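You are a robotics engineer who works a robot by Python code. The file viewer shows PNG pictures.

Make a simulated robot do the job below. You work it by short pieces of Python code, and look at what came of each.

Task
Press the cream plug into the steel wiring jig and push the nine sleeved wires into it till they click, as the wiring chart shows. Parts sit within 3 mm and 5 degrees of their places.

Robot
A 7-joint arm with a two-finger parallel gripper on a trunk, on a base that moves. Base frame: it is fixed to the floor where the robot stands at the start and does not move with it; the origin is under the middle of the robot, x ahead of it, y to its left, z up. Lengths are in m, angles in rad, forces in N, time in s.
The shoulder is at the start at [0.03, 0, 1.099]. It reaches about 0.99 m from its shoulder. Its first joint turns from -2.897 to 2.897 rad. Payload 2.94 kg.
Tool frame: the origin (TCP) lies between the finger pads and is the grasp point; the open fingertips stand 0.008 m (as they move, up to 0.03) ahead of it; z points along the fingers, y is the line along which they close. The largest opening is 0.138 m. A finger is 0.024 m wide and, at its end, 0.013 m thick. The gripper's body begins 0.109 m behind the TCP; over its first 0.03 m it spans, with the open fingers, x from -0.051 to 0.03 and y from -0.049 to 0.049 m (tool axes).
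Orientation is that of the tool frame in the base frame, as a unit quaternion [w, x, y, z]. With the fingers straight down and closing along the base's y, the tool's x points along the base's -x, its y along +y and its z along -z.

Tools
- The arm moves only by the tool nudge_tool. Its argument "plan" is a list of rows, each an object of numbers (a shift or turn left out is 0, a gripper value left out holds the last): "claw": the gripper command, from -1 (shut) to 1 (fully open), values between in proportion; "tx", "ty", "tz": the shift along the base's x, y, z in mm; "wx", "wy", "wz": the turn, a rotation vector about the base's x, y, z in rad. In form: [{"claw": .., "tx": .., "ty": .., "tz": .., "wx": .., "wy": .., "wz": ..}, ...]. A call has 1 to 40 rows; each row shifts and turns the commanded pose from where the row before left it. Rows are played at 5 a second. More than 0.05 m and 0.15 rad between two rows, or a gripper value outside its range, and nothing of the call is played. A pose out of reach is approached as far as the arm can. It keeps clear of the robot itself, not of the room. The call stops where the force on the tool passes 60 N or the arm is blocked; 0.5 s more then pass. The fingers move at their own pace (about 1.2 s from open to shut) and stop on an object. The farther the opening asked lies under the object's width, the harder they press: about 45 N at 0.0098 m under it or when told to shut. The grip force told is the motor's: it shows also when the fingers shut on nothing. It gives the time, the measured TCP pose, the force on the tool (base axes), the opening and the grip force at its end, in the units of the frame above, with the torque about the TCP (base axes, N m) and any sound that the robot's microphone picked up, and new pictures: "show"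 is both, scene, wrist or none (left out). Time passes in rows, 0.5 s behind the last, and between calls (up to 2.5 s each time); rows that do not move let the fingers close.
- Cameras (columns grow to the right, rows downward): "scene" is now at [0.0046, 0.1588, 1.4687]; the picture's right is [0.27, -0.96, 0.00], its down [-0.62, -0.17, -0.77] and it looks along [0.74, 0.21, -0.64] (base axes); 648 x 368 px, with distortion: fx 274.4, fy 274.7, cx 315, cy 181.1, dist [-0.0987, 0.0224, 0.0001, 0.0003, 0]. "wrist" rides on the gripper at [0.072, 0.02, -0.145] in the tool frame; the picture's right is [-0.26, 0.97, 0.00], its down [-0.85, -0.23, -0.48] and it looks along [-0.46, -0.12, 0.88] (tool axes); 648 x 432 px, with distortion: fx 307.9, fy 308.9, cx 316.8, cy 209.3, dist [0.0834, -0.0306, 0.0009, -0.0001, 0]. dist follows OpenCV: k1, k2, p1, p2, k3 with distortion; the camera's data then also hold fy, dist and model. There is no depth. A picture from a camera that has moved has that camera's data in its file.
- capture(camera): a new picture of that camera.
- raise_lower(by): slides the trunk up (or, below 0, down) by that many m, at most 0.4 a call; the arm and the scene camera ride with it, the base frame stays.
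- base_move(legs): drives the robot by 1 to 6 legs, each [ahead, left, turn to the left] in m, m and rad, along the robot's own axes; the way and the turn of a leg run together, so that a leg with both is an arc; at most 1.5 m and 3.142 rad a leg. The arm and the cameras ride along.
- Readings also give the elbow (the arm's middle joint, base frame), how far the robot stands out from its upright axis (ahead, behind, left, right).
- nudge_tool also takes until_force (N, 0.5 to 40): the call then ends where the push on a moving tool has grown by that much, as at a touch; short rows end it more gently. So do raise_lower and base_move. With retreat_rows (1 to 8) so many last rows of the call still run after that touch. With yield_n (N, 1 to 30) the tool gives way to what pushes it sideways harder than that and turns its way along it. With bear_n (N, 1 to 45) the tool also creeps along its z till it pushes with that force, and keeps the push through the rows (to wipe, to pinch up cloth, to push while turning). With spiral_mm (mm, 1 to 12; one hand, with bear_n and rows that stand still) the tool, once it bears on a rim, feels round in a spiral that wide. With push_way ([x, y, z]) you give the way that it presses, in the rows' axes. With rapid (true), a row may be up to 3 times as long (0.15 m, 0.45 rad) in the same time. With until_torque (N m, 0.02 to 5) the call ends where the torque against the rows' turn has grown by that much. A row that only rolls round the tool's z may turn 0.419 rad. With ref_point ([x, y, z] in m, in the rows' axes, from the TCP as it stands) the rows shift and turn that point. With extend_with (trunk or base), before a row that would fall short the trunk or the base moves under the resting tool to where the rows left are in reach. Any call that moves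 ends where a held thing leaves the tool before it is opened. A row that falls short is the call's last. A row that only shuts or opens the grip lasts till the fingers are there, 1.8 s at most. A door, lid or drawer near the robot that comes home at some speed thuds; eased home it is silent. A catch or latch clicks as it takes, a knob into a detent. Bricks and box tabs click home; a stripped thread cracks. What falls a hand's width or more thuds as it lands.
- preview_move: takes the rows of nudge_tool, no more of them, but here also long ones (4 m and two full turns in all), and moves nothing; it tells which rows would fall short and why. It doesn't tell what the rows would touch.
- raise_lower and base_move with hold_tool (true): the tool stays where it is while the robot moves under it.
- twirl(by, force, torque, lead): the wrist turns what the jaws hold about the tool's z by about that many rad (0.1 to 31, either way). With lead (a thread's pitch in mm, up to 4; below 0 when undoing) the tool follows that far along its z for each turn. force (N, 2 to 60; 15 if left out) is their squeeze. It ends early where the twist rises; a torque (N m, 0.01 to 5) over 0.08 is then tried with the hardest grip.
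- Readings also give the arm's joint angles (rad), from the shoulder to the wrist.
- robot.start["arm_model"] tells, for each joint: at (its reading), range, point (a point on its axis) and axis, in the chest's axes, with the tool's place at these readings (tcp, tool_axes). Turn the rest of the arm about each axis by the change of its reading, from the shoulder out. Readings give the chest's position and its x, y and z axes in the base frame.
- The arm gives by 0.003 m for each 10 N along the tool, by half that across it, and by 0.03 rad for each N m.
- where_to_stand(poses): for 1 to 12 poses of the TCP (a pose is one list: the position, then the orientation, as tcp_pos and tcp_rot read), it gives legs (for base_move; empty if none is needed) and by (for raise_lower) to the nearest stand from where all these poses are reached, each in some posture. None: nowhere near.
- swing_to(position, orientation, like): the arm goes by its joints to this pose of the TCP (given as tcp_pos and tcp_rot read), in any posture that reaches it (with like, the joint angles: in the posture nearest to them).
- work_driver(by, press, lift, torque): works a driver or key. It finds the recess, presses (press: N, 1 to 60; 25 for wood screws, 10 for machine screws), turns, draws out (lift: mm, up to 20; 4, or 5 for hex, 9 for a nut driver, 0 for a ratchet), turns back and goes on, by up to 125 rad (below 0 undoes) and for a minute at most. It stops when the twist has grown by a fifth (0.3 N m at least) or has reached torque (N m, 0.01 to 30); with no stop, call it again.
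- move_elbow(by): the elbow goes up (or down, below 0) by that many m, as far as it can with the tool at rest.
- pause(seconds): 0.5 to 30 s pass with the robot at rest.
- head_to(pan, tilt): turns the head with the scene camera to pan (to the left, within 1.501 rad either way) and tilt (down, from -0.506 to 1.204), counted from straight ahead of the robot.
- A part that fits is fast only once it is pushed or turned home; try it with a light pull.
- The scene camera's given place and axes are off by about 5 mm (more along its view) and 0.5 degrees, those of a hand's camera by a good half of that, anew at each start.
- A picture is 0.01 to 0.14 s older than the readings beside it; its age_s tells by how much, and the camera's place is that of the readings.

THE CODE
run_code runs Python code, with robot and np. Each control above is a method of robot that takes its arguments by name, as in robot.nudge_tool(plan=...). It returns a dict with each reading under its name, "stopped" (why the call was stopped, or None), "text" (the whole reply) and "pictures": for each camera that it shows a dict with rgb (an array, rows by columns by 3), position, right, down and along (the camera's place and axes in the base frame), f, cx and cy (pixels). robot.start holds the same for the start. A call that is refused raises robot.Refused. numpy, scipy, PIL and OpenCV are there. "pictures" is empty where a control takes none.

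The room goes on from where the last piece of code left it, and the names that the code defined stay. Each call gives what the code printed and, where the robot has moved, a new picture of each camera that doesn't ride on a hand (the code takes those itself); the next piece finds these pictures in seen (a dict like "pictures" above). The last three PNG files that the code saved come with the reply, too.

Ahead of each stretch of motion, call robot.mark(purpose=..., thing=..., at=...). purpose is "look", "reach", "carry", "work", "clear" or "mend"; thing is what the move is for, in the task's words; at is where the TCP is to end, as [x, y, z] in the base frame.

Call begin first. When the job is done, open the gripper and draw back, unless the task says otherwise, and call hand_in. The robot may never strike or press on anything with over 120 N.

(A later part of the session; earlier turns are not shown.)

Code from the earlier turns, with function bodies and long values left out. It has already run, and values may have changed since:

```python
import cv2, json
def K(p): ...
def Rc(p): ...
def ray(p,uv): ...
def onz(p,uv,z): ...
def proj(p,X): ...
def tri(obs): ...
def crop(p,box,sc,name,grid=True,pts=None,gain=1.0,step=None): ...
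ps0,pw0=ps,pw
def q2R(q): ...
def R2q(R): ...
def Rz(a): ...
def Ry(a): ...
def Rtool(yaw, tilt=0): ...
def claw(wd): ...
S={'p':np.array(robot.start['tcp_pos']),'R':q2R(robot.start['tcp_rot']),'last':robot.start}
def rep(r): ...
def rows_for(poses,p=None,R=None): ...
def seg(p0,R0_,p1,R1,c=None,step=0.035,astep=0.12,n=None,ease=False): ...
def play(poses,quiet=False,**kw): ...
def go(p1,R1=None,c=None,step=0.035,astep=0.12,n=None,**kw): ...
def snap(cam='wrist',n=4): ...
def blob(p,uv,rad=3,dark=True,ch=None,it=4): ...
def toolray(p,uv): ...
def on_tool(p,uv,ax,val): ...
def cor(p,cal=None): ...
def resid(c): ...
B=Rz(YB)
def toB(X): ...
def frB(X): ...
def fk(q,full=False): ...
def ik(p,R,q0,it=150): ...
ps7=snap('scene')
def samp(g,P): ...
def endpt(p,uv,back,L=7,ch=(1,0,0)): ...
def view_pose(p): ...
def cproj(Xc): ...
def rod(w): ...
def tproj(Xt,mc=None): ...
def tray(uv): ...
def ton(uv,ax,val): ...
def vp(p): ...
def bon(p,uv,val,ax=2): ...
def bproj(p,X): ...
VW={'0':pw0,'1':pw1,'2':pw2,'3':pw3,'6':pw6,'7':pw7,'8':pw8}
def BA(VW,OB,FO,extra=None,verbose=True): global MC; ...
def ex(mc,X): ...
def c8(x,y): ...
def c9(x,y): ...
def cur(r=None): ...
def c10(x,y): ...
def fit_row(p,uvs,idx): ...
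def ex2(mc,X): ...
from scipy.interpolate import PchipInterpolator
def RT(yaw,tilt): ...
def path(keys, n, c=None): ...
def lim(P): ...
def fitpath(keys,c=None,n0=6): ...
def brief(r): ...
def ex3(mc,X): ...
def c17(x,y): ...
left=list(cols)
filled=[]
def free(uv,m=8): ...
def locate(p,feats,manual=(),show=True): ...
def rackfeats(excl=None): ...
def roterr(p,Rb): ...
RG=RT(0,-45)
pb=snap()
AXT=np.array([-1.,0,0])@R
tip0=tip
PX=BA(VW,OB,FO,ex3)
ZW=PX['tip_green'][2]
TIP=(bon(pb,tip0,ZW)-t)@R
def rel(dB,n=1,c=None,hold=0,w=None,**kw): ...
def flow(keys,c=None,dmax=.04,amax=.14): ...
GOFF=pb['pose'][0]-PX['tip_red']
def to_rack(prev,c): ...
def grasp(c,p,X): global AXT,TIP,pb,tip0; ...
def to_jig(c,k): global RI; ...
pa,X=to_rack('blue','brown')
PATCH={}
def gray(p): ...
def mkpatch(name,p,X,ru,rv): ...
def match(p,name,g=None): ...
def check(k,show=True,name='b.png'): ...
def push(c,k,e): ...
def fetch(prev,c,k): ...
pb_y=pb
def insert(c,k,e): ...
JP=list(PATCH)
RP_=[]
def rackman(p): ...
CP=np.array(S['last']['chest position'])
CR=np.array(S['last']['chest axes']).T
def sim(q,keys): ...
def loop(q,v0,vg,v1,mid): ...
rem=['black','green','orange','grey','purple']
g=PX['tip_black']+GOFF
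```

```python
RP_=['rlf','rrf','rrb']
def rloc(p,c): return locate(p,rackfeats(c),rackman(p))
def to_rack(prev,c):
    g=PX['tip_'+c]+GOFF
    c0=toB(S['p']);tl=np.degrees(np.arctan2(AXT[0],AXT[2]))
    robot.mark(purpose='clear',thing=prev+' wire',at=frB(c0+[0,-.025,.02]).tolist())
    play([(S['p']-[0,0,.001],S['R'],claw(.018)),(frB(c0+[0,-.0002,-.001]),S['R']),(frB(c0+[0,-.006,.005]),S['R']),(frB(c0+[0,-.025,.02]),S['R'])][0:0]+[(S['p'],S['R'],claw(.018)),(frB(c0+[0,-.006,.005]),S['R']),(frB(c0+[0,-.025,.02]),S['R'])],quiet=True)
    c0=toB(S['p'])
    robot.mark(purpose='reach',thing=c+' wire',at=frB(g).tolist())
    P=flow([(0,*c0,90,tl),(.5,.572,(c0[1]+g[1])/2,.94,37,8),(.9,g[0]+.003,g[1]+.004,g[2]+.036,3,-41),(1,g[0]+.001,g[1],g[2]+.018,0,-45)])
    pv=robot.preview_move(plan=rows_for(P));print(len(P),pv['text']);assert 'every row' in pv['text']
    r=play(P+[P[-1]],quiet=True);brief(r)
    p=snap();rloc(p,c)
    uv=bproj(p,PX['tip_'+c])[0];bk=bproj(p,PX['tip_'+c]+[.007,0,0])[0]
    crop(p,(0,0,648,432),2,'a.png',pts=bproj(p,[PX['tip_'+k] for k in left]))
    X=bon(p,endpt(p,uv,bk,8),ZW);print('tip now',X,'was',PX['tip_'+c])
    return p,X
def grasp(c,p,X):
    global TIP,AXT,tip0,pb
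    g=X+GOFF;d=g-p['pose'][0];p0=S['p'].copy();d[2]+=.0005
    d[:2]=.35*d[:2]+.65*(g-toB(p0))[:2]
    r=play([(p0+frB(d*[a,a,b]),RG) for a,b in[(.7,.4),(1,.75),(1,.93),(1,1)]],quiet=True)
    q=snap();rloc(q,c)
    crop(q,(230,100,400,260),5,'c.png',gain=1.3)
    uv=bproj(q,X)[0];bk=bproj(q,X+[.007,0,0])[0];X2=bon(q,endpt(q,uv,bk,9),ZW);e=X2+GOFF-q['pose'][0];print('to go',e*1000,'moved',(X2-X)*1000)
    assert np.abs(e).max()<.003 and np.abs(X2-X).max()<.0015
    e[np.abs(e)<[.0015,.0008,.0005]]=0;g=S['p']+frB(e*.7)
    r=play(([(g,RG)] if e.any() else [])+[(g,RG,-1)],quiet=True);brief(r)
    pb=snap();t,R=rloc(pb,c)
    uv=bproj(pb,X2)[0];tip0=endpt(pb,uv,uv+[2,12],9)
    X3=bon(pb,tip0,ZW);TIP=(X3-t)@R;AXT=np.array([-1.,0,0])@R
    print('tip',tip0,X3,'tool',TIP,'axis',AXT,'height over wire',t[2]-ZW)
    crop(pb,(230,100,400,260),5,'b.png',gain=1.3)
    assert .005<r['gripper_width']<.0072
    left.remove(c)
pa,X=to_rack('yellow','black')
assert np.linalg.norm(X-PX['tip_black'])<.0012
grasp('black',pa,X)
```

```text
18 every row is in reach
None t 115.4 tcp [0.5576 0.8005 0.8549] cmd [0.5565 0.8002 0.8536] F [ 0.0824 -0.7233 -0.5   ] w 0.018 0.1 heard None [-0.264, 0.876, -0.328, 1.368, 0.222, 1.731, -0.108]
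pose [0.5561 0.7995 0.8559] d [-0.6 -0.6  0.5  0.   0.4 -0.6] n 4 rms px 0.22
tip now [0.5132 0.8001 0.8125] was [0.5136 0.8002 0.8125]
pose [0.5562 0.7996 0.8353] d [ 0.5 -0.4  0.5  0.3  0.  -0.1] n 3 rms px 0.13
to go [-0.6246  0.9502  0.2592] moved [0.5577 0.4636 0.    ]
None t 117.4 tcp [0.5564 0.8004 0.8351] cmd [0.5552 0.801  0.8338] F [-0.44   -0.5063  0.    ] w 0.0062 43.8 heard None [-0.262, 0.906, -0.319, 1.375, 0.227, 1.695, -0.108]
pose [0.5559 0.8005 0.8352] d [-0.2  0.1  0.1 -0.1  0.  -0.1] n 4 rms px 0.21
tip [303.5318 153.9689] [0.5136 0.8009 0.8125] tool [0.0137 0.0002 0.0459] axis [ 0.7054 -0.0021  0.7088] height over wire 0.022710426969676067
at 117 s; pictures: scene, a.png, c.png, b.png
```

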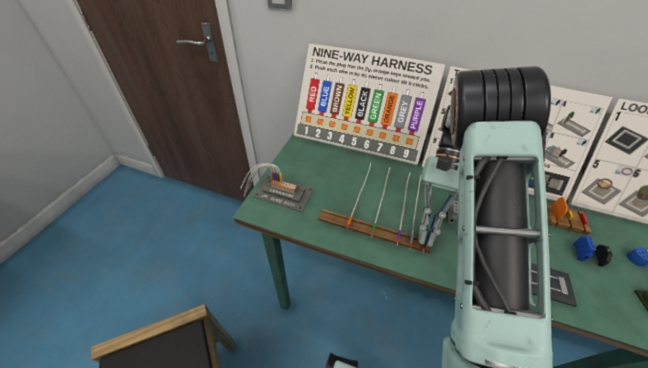

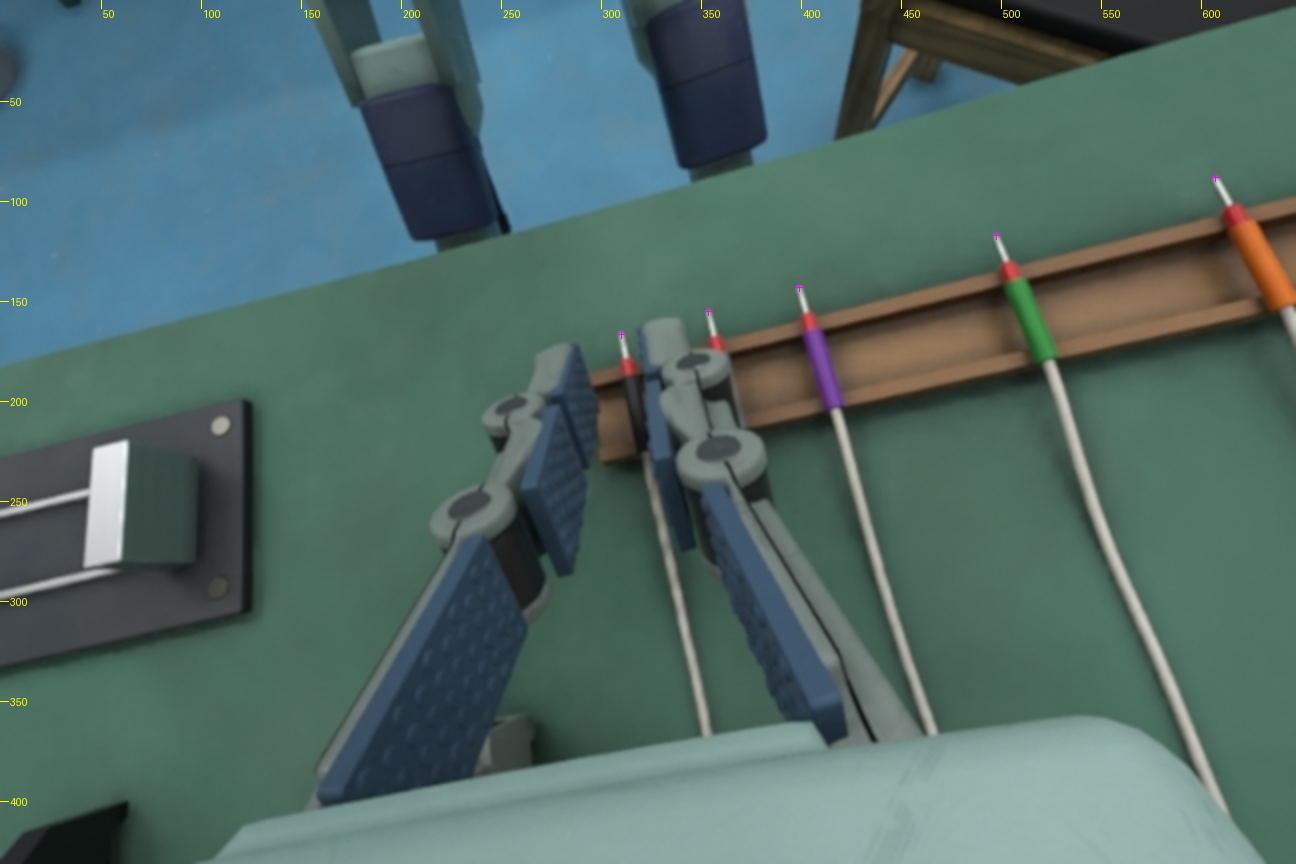

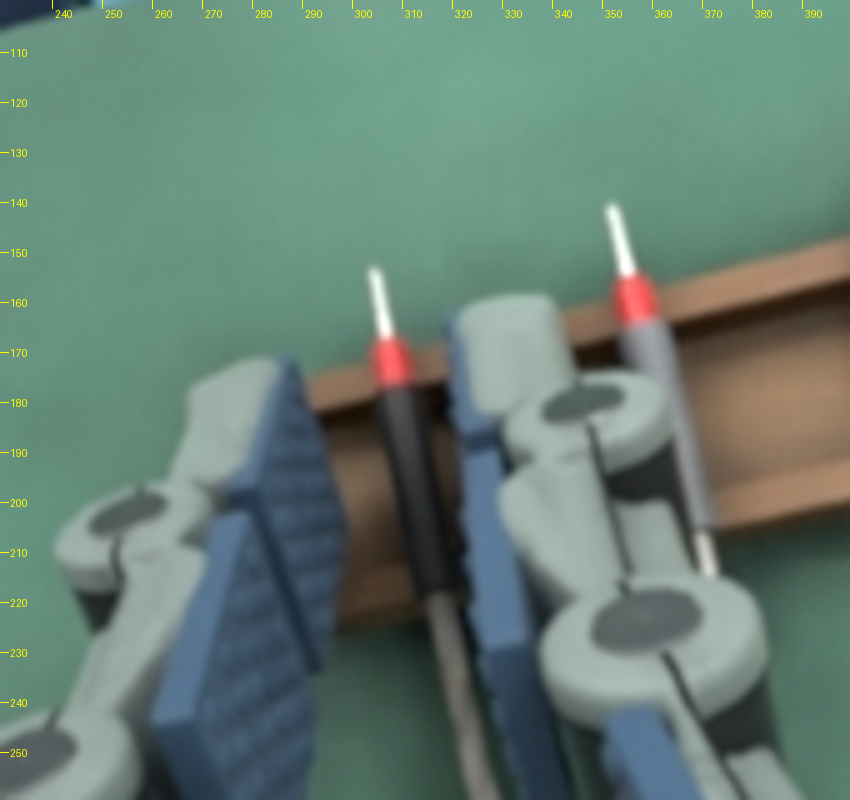

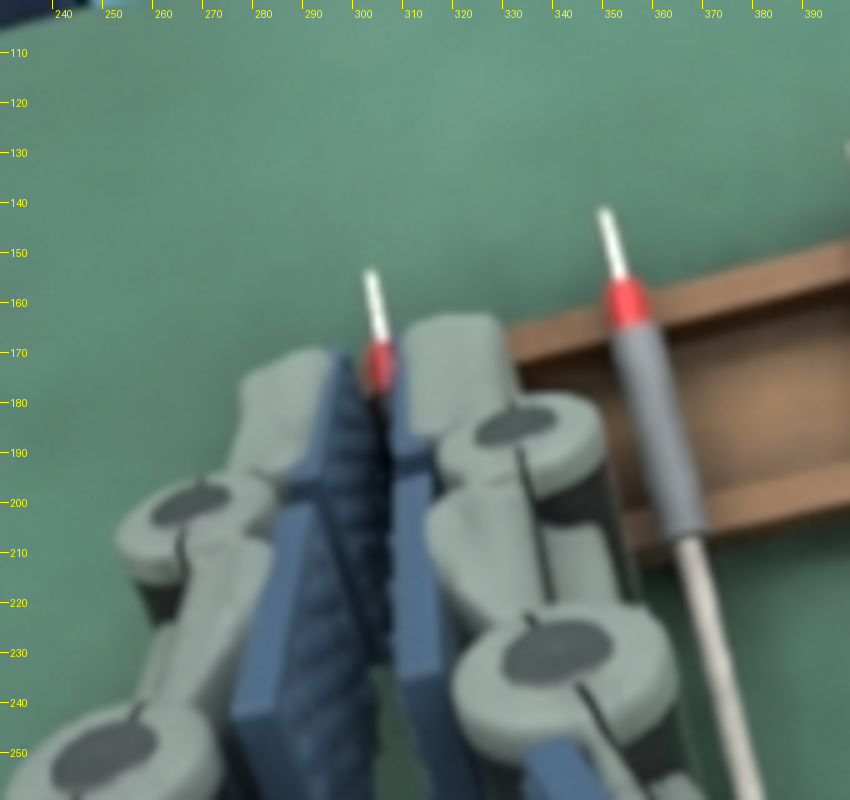

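```python
pb_k=pb
# landmark for the last two grasps: the screw of the neighbouring plate
uv=bproj(pb_k,bon(pa,blob(pa,(110,212),8,False),.8055))[0];PX['s_ts']=bon(pb_k,blob(pb_k,uv,8,False),.8055);print(PX['s_ts'],bon(pa,blob(pa,(110,212),8,False),.8055))
def rackfeats(excl=None): return ['tip_'+c for c in left if c!=excl]+['h%d'%i for i in range(9) if i>len(filled)]+['j_s3','s_ts']
def check(k,show=True,name='b.png'):
    p=snap();p['pose']=view_pose(p);g=gray(p)
    man=[(n,m[0],.2) for n in JP for m in[match(p,n,g)] if m and m[1]>.85]
    assert len(man)>=3
    locate(p,[],man,False);t,R=p['pose'];k0=k if (t+R@TIP-PX['h%d'%k])[2]>.0025 else k+1
    locate(p,['h%d'%i for i in range(k0,9)],man);t,R=p['pose'];e=t+R@TIP-PX['h%d'%k]
    print('  tip-hole',np.round(e*1000,2),'axis',R@AXT)
    if show: crop(p,(255,100,355,190),10,name,gain=1.4,pts=np.r_[bproj(p,[PX['h%d'%i] for i in range(k,9)]),tproj(TIP)])
    return p,e
p,e=to_jig('black',4)
```

```text
[0.5077 0.6419 0.8055] [0.5066 0.6409 0.8055]
20 (np.float64(39.63906159780279), np.float64(0.14195698820442337)) every row is in reach
None t 121.9 tcp [0.5851 1.1623 0.8825] cmd [0.5858 1.1621 0.8809] F [ 0.1527 -0.3697  0.    ] w 0.0062 43.9 heard None [-0.276, 0.555, 0.222, 1.857, 1.084, 0.667, -1.983]
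pose [0.5862 1.1625 0.8824] d [-0.  -0.3 -0.6 -0.6 -0.4  0.2] n 12 rms px 0.05
  tip-hole [ 0.2  -1.46  8.54] axis [-0.0011  0.0036 -1.    ]
at 123 s; pictures: scene, b.png, a.png, c.png
```

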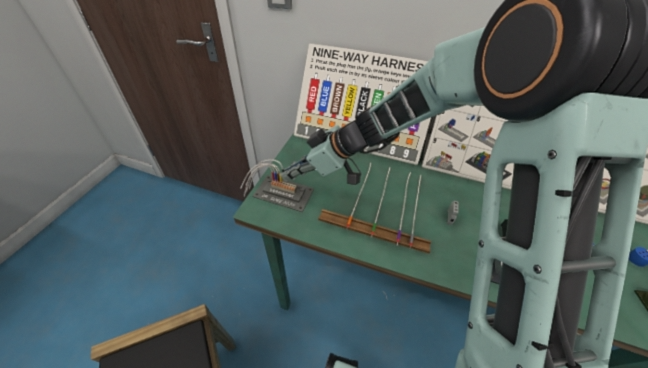

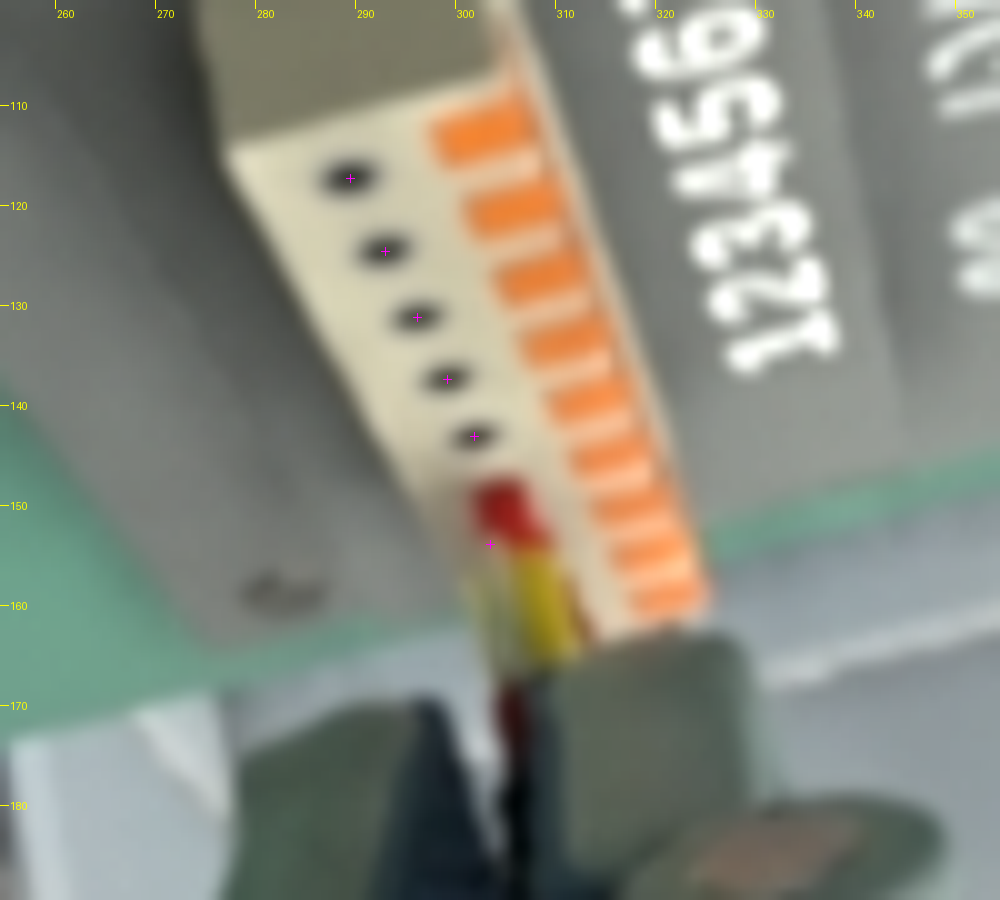

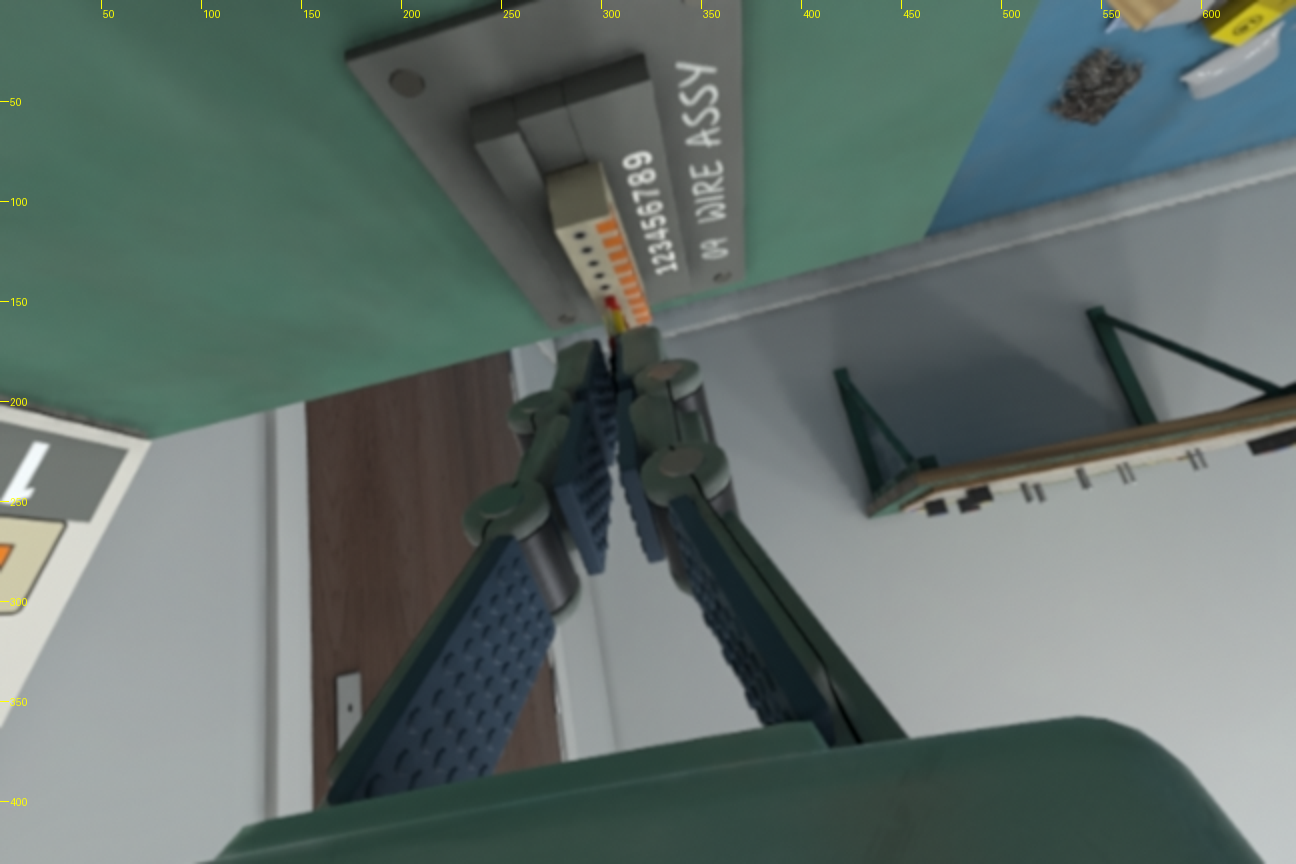

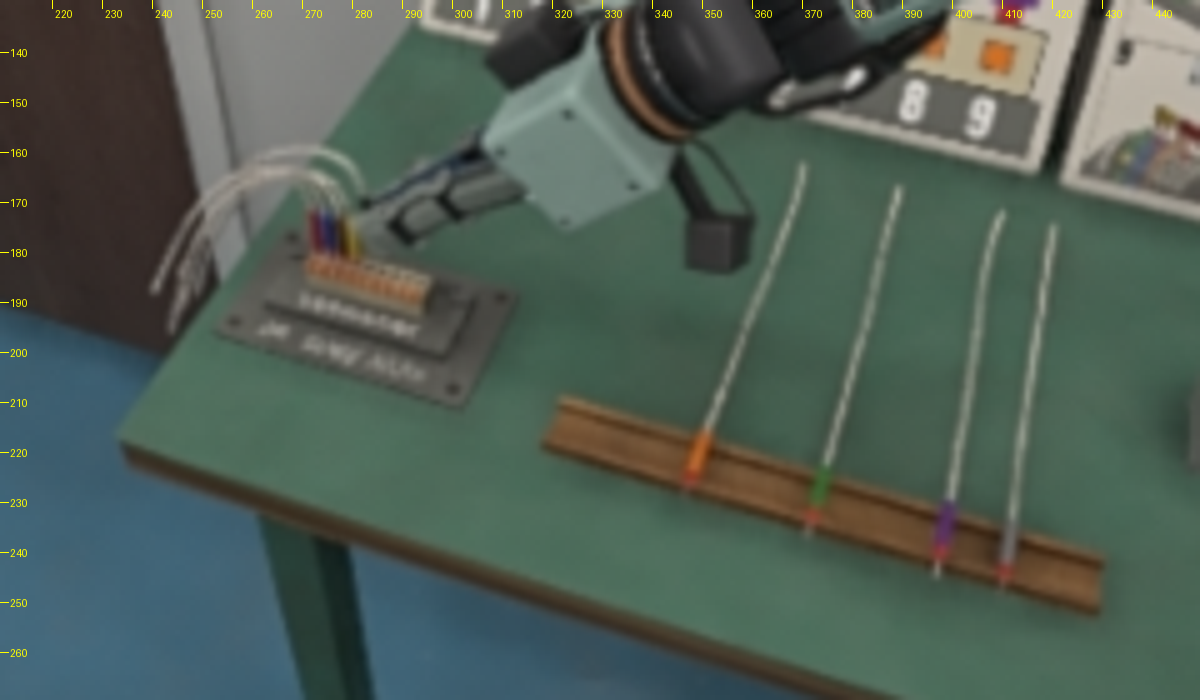

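```python
def rackfeats(excl=None): return ['tip_'+c for c in left if c!=excl]+['h%d'%i for i in range(9) if i>len(filled)]+['j_s3']
insert('black',4,e)
```

```text
pose [0.5861 1.1635 0.8768] d [ 0.2 -0.3 -0.1 -0.4 -0.2  0.5] n 12 rms px 0.04
  tip-hole [ 0.05 -0.54  2.96] axis [-0.0015  0.0019 -1.    ]
None t 124.7 tcp [0.5858 1.1636 0.8709] cmd [0.5853 1.1637 0.8684] F [-0.4079 -0.0603  2.1   ] w 0.0062 43.5 heard None [-0.271, 0.579, 0.234, 1.857, 1.101, 0.649, -2.012]
pose [0.5862 1.1641 0.8713] d [ 0.4 -0.2 -0.1 -0.   0.2  0.1] n 11 rms px 0.05
  tip-hole [ 0.26  0.13 -2.51] axis [-0.001   0.0041 -1.    ]
None t 126.1 tcp [0.5852 1.1625 0.862 ] cmd [0.5853 1.1637 0.8554] F [ 0.2732 -1.1855 13.2   ] w 0.0062 43.9 heard snap [-0.253, 0.602, 0.251, 1.862, 1.131, 0.634, -2.059]
pose [0.5862 1.1636 0.8625] d [ 0.1  0.1  0.1 -0.4  0.1  0.3] n 9 rms px 0.1
  tip-hole [  0.24   0.12 -11.05] axis [ 0.0003  0.0155 -0.9999]
None t 127.1 tcp [0.5858 1.1635 0.8631] cmd [0.5853 1.1637 0.8643] F [ 0.7173  0.6208 -2.6   ] w 0.0062 43.4 heard None [-0.271, 0.593, 0.236, 1.854, 1.094, 0.639, -2.019]
pose [0.5862 1.1644 0.8629] d [ 0.8  0.1  0.1  2.   2.3 -3. ] n 9 rms px 0.17
  tip-hole [  0.15   0.14 -11.06] axis [-0.0018 -0.0034 -1.    ]
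rise under pull -0.00993143233474214
at 127 s; pictures: scene, a.png, b.png, c.png
```

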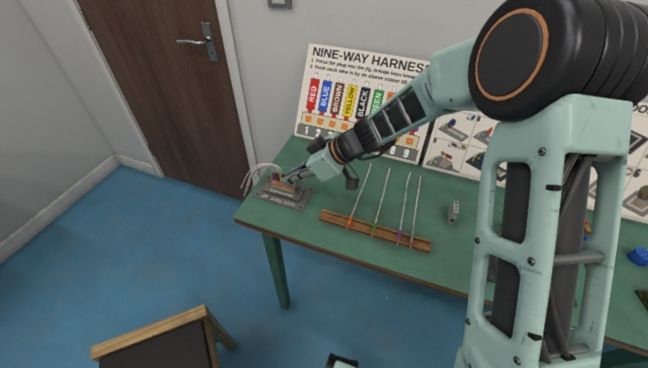

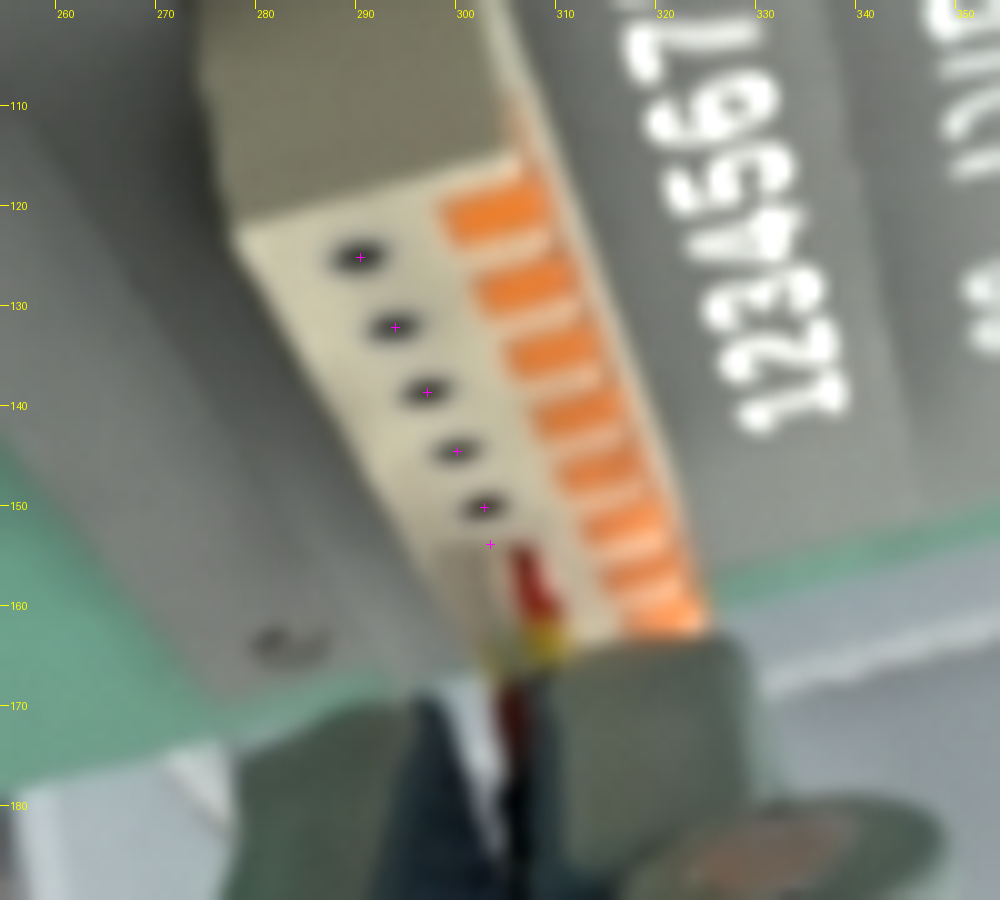

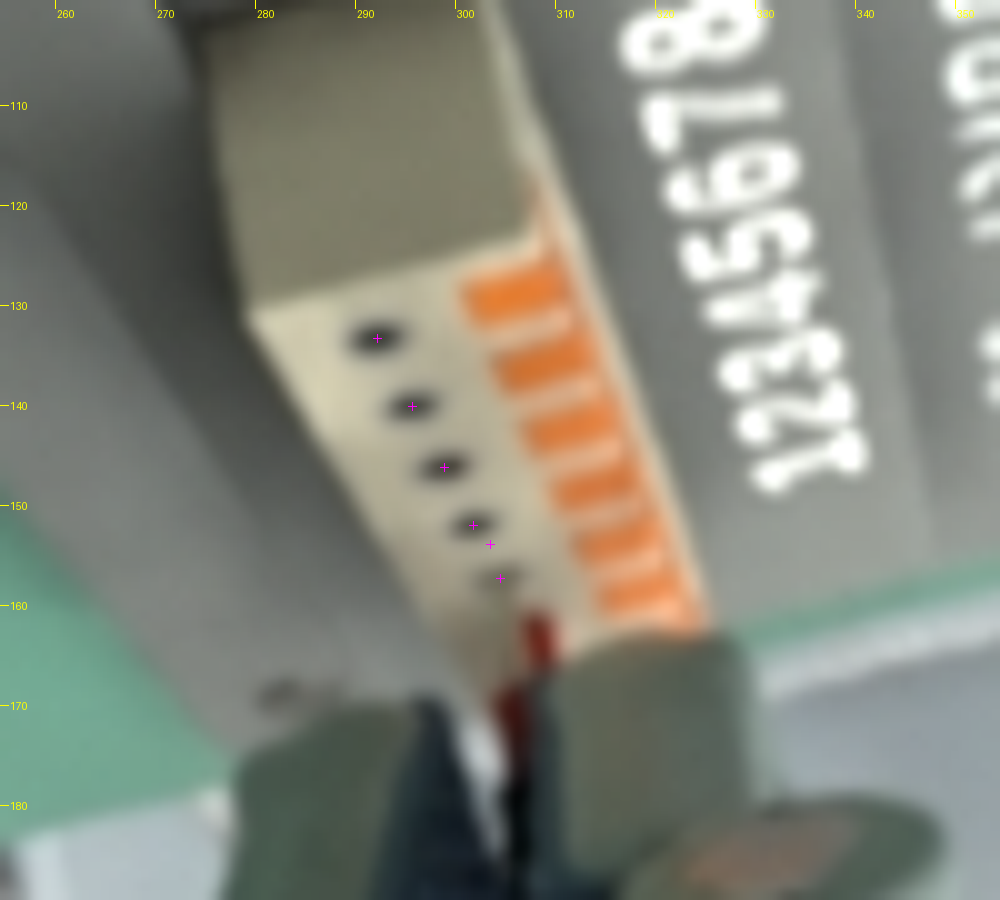

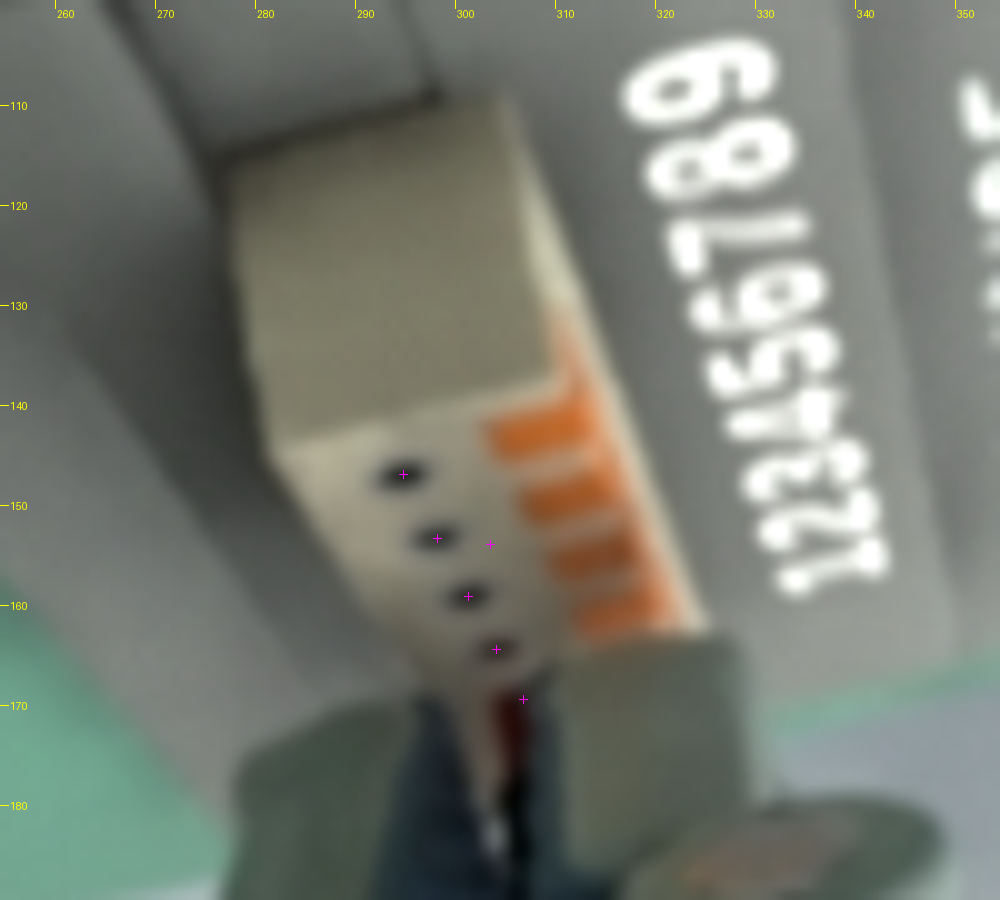

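```python
p,e=fetch('black','green',5)
```

```text
18 every row is in reach
None t 132.7 tcp [0.557  0.9254 0.8538] cmd [0.5566 0.9247 0.8536] F [-0.6631 -0.4902 -0.5   ] w 0.0181 0.2 heard None [-0.473, 0.937, -0.36, 1.258, 0.396, 1.789, 0.059]
pose [0.5568 0.9243 0.854 ] d [ 0.1 -0.8  0.1  0.4  0.1  0.8] n 6 rms px 0.21
tip now [0.5137 0.9248 0.8125] was [0.5137 0.9247 0.8125]
pose [0.5559 0.9245 0.8369] d [-0.1  0.2  0.7  0.4  0.2  0.2] n 6 rms px 0.14
to go [-0.5137  0.165  -1.3065] moved [-0.1423 -0.1063  0.    ]
None t 134.6 tcp [0.5555 0.9234 0.8358] cmd [0.5555 0.9249 0.8348] F [ 0.5445 -0.5325  0.2   ] w 0.006 43.8 heard None [-0.471, 0.962, -0.353, 1.267, 0.4, 1.756, 0.052]
pose [0.5557 0.9244 0.8357] d [ 0.2  0.2 -0.2  0.4  0.   0.3] n 6 rms px 0.16
tip [303.5562 154.3434] [0.5135 0.9246 0.8125] tool [0.0134 0.0001 0.0462] axis [ 0.7068 -0.0007  0.7074] height over wire 0.02318348976651674
20 (np.float64(36.08885922738392), np.float64(0.14145786508818495)) every row is in reach
None t 139.1 tcp [0.5868 1.1549 0.8822] cmd [0.5858 1.154  0.8808] F [-0.6148  0.1788  0.1   ] w 0.006 44.5 heard None [-0.389, 0.543, 0.059, 1.861, 1.157, 0.744, -2.037]
pose [0.5866 1.1551 0.8818] d [-0.3 -0.2 -0.  -0.7 -0.4  0.6] n 11 rms px 0.06
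  tip-hole [ 0.46 -1.04  7.9 ] axis [-0.0027 -0.0015 -1.    ]
at 139 s; pictures: scene, b.png, c.png, a.png
```

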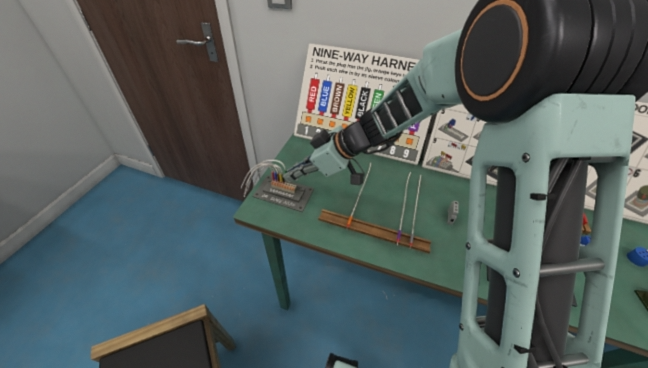

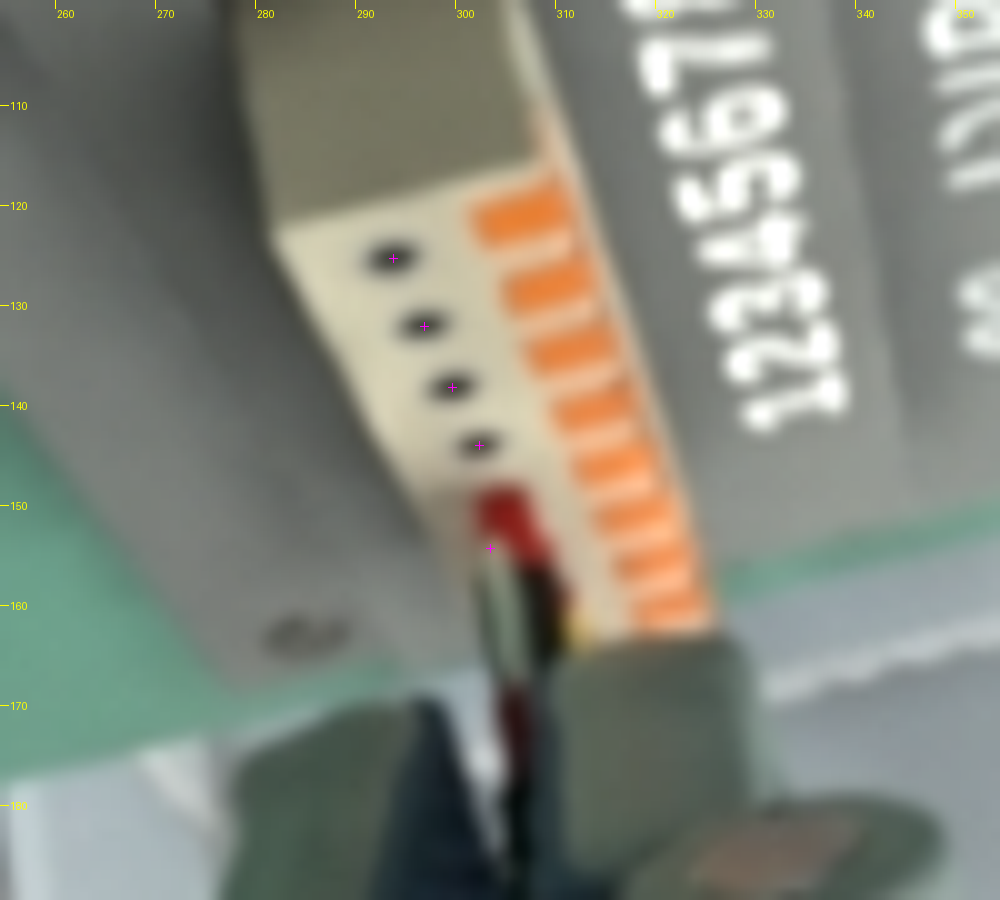

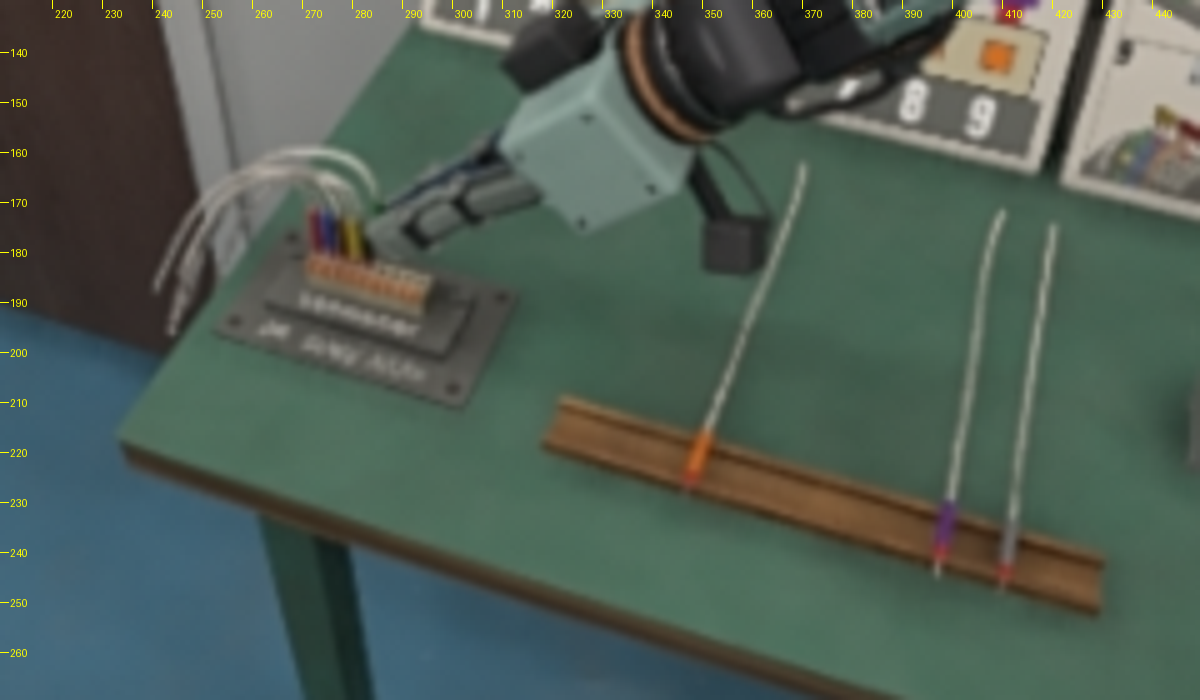

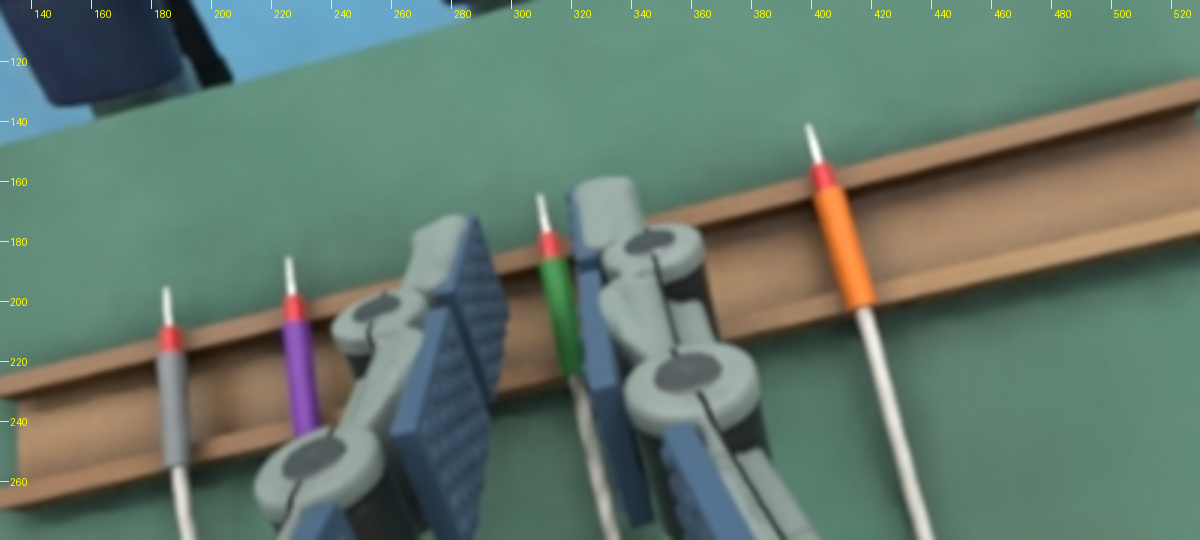

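```python
insert('green',5,e)
```

```text
pose [0.5868 1.1551 0.8777] d [-0.3 -0.6  0.5 -0.4 -0.1  0.8] n 11 rms px 0.07
  tip-hole [ 0.65 -1.09  3.78] axis [-0.003  -0.0031 -1.    ]
pose [0.5856 1.1556 0.8756] d [-0.3 -0.6 -1.2 -0.1  0.1 -0.3] n 10 rms px 0.05
  tip-hole [-0.49 -0.52  1.7 ] axis [-0.0023 -0.0022 -1.    ]
None t 141.6 tcp [0.5852 1.1541 0.8706] cmd [0.5848 1.1561 0.8684] F [ 0.0603 -0.4079  3.2   ] w 0.006 43.9 heard None [-0.382, 0.564, 0.072, 1.866, 1.18, 0.726, -2.07]
pose [0.586  1.1557 0.8708] d [ 0.3  0.9 -0.2  0.  -0.   0. ] n 9 rms px 0.08
  tip-hole [-0.02 -0.33 -3.01] axis [-0.0016  0.0003 -1.    ]
None t 144.1 tcp [0.5854 1.1549 0.8632] cmd [0.5848 1.1561 0.8558] F [ 0.3335 -1.5934 10.6   ] w 0.006 44.1 heard snap [-0.372, 0.583, 0.084, 1.871, 1.204, 0.712, -2.107]
pose [0.586  1.1556 0.8626] d [-0.1 -0.3 -0.6 -0.3  0.3  0. ] n 8 rms px 0.11
  tip-hole [  0.03  -0.19 -11.08] axis [ 0.0002  0.0066 -1.    ]
None t 145.0 tcp [0.5854 1.1554 0.8636] cmd [0.5848 1.1561 0.8633] F [ 0.4902 -0.6631 -3.8   ] w 0.006 44.1 heard None [-0.382, 0.576, 0.075, 1.866, 1.182, 0.712, -2.077]
pose [0.5861 1.156  0.863 ] d [-0.3  0.  -0.5  0.5  0.9 -0.1] n 8 rms px 0.11
  tip-hole [  0.02  -0.35 -10.99] axis [-0.0028 -0.0081 -1.    ]
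rise under pull 0.08829451062530858
at 145 s; pictures: scene, a.png, b.png, c.png
```

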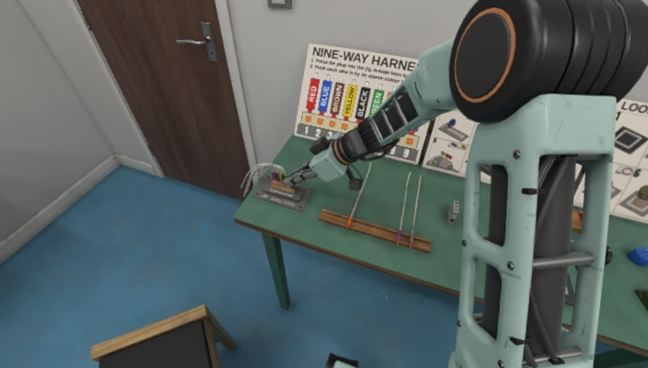

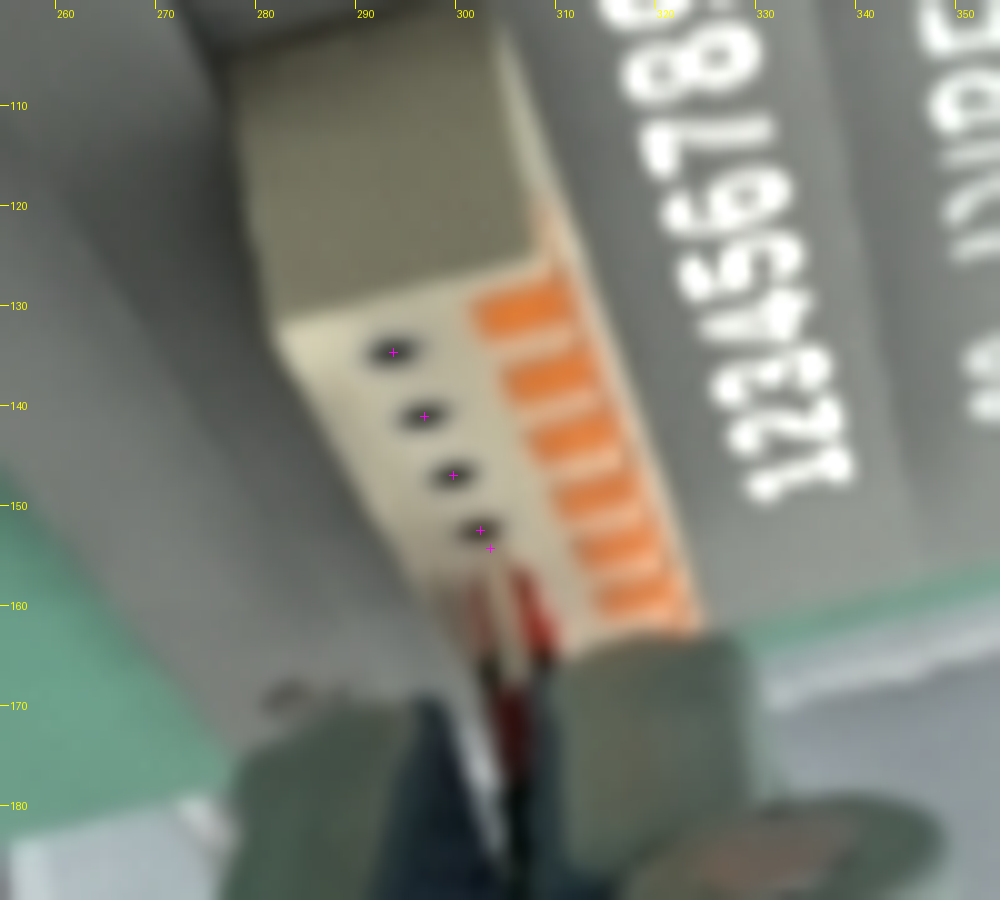

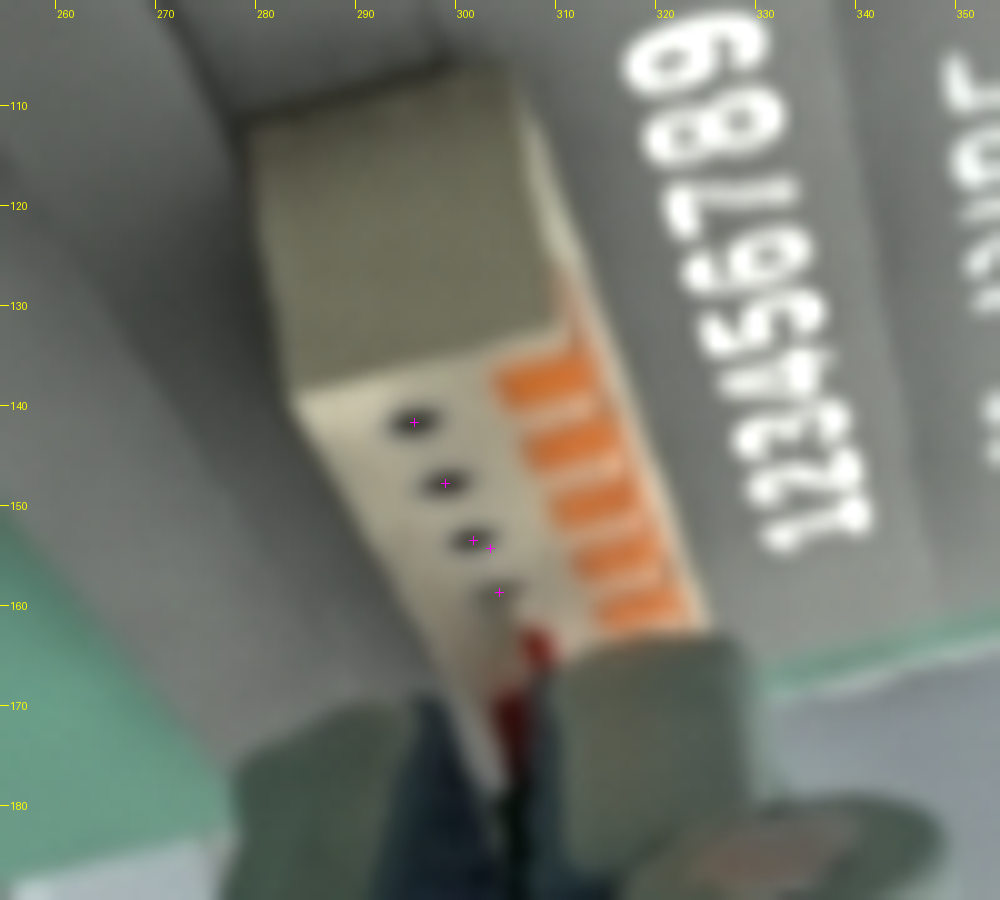

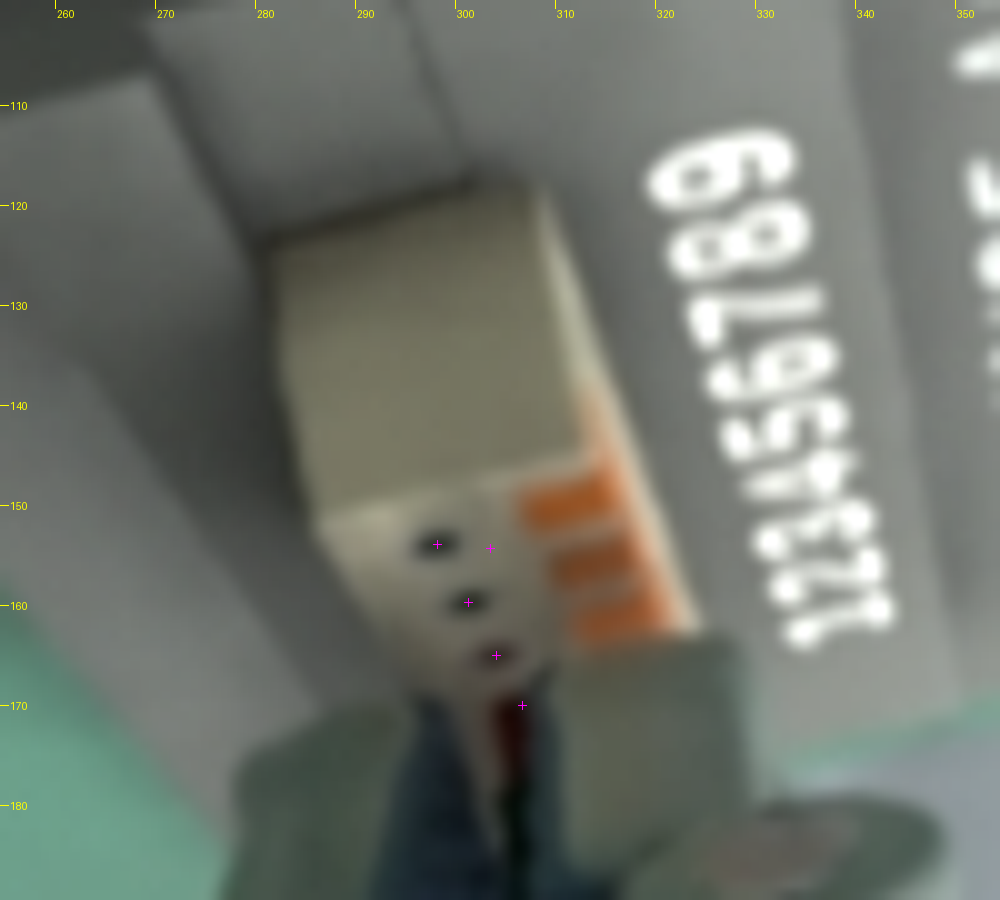

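```python
p,e=fetch('green','orange',6)
```

```text
18 every row is in reach
None t 150.4 tcp [0.556  0.9856 0.8532] cmd [0.5565 0.9868 0.8536] F [ 0.0442 -0.6309 -0.1   ] w 0.018 0.0 heard None [-0.578, 1.0, -0.415, 1.15, 0.515, 1.845, 0.133]
pose [0.5563 0.9866 0.8538] d [ 0.5  1.3  0.2  0.3 -0.1 -0.1] n 6 rms px 0.13
tip now [0.5136 0.9867 0.8125] was [0.5136 0.9868 0.8125]
pose [0.5565 0.9865 0.8372] d [ 0.3 -0.4 -0.4 -0.  -0.1  0.5] n 6 rms px 0.08
to go [-1.0269  0.184  -1.6403] moved [-0.0939 -0.0246  0.    ]
None t 152.3 tcp [0.5564 0.9866 0.8358] cmd [0.5556 0.9868 0.8348] F [-1.0287  0.6571 -0.9   ] w 0.006 44.1 heard None [-0.59, 1.031, -0.436, 1.155, 0.536, 1.822, 0.113]
pose [0.5564 0.9863 0.8358] d [-0.1 -0.5  0.3 -0.6 -0.   0.4] n 6 rms px 0.14
tip [303.1888 153.3964] [0.5135 0.9865 0.8125] tool [ 0.0138 -0.0001  0.0469] axis [ 0.7067 -0.0022  0.7076] height over wire 0.023348782936365442
20 (np.float64(36.08411977965058), np.float64(0.14144150915835502)) every row is in reach
None t 156.7 tcp [0.5843 1.1464 0.8826] cmd [0.5856 1.1462 0.8816] F [0.1085 0.2612 0.1   ] w 0.006 43.8 heard None [-0.485, 0.531, -0.077, 1.881, 1.222, 0.798, -2.08]
pose [0.585  1.1465 0.8825] d [-0.3 -0.4 -0.4 -0.3  0.1  0.3] n 10 rms px 0.07
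  tip-hole [-0.86 -1.83  7.85] axis [ 0.0006 -0.003  -1.    ]
at 157 s; pictures: scene, b.png, c.png, a.png
```

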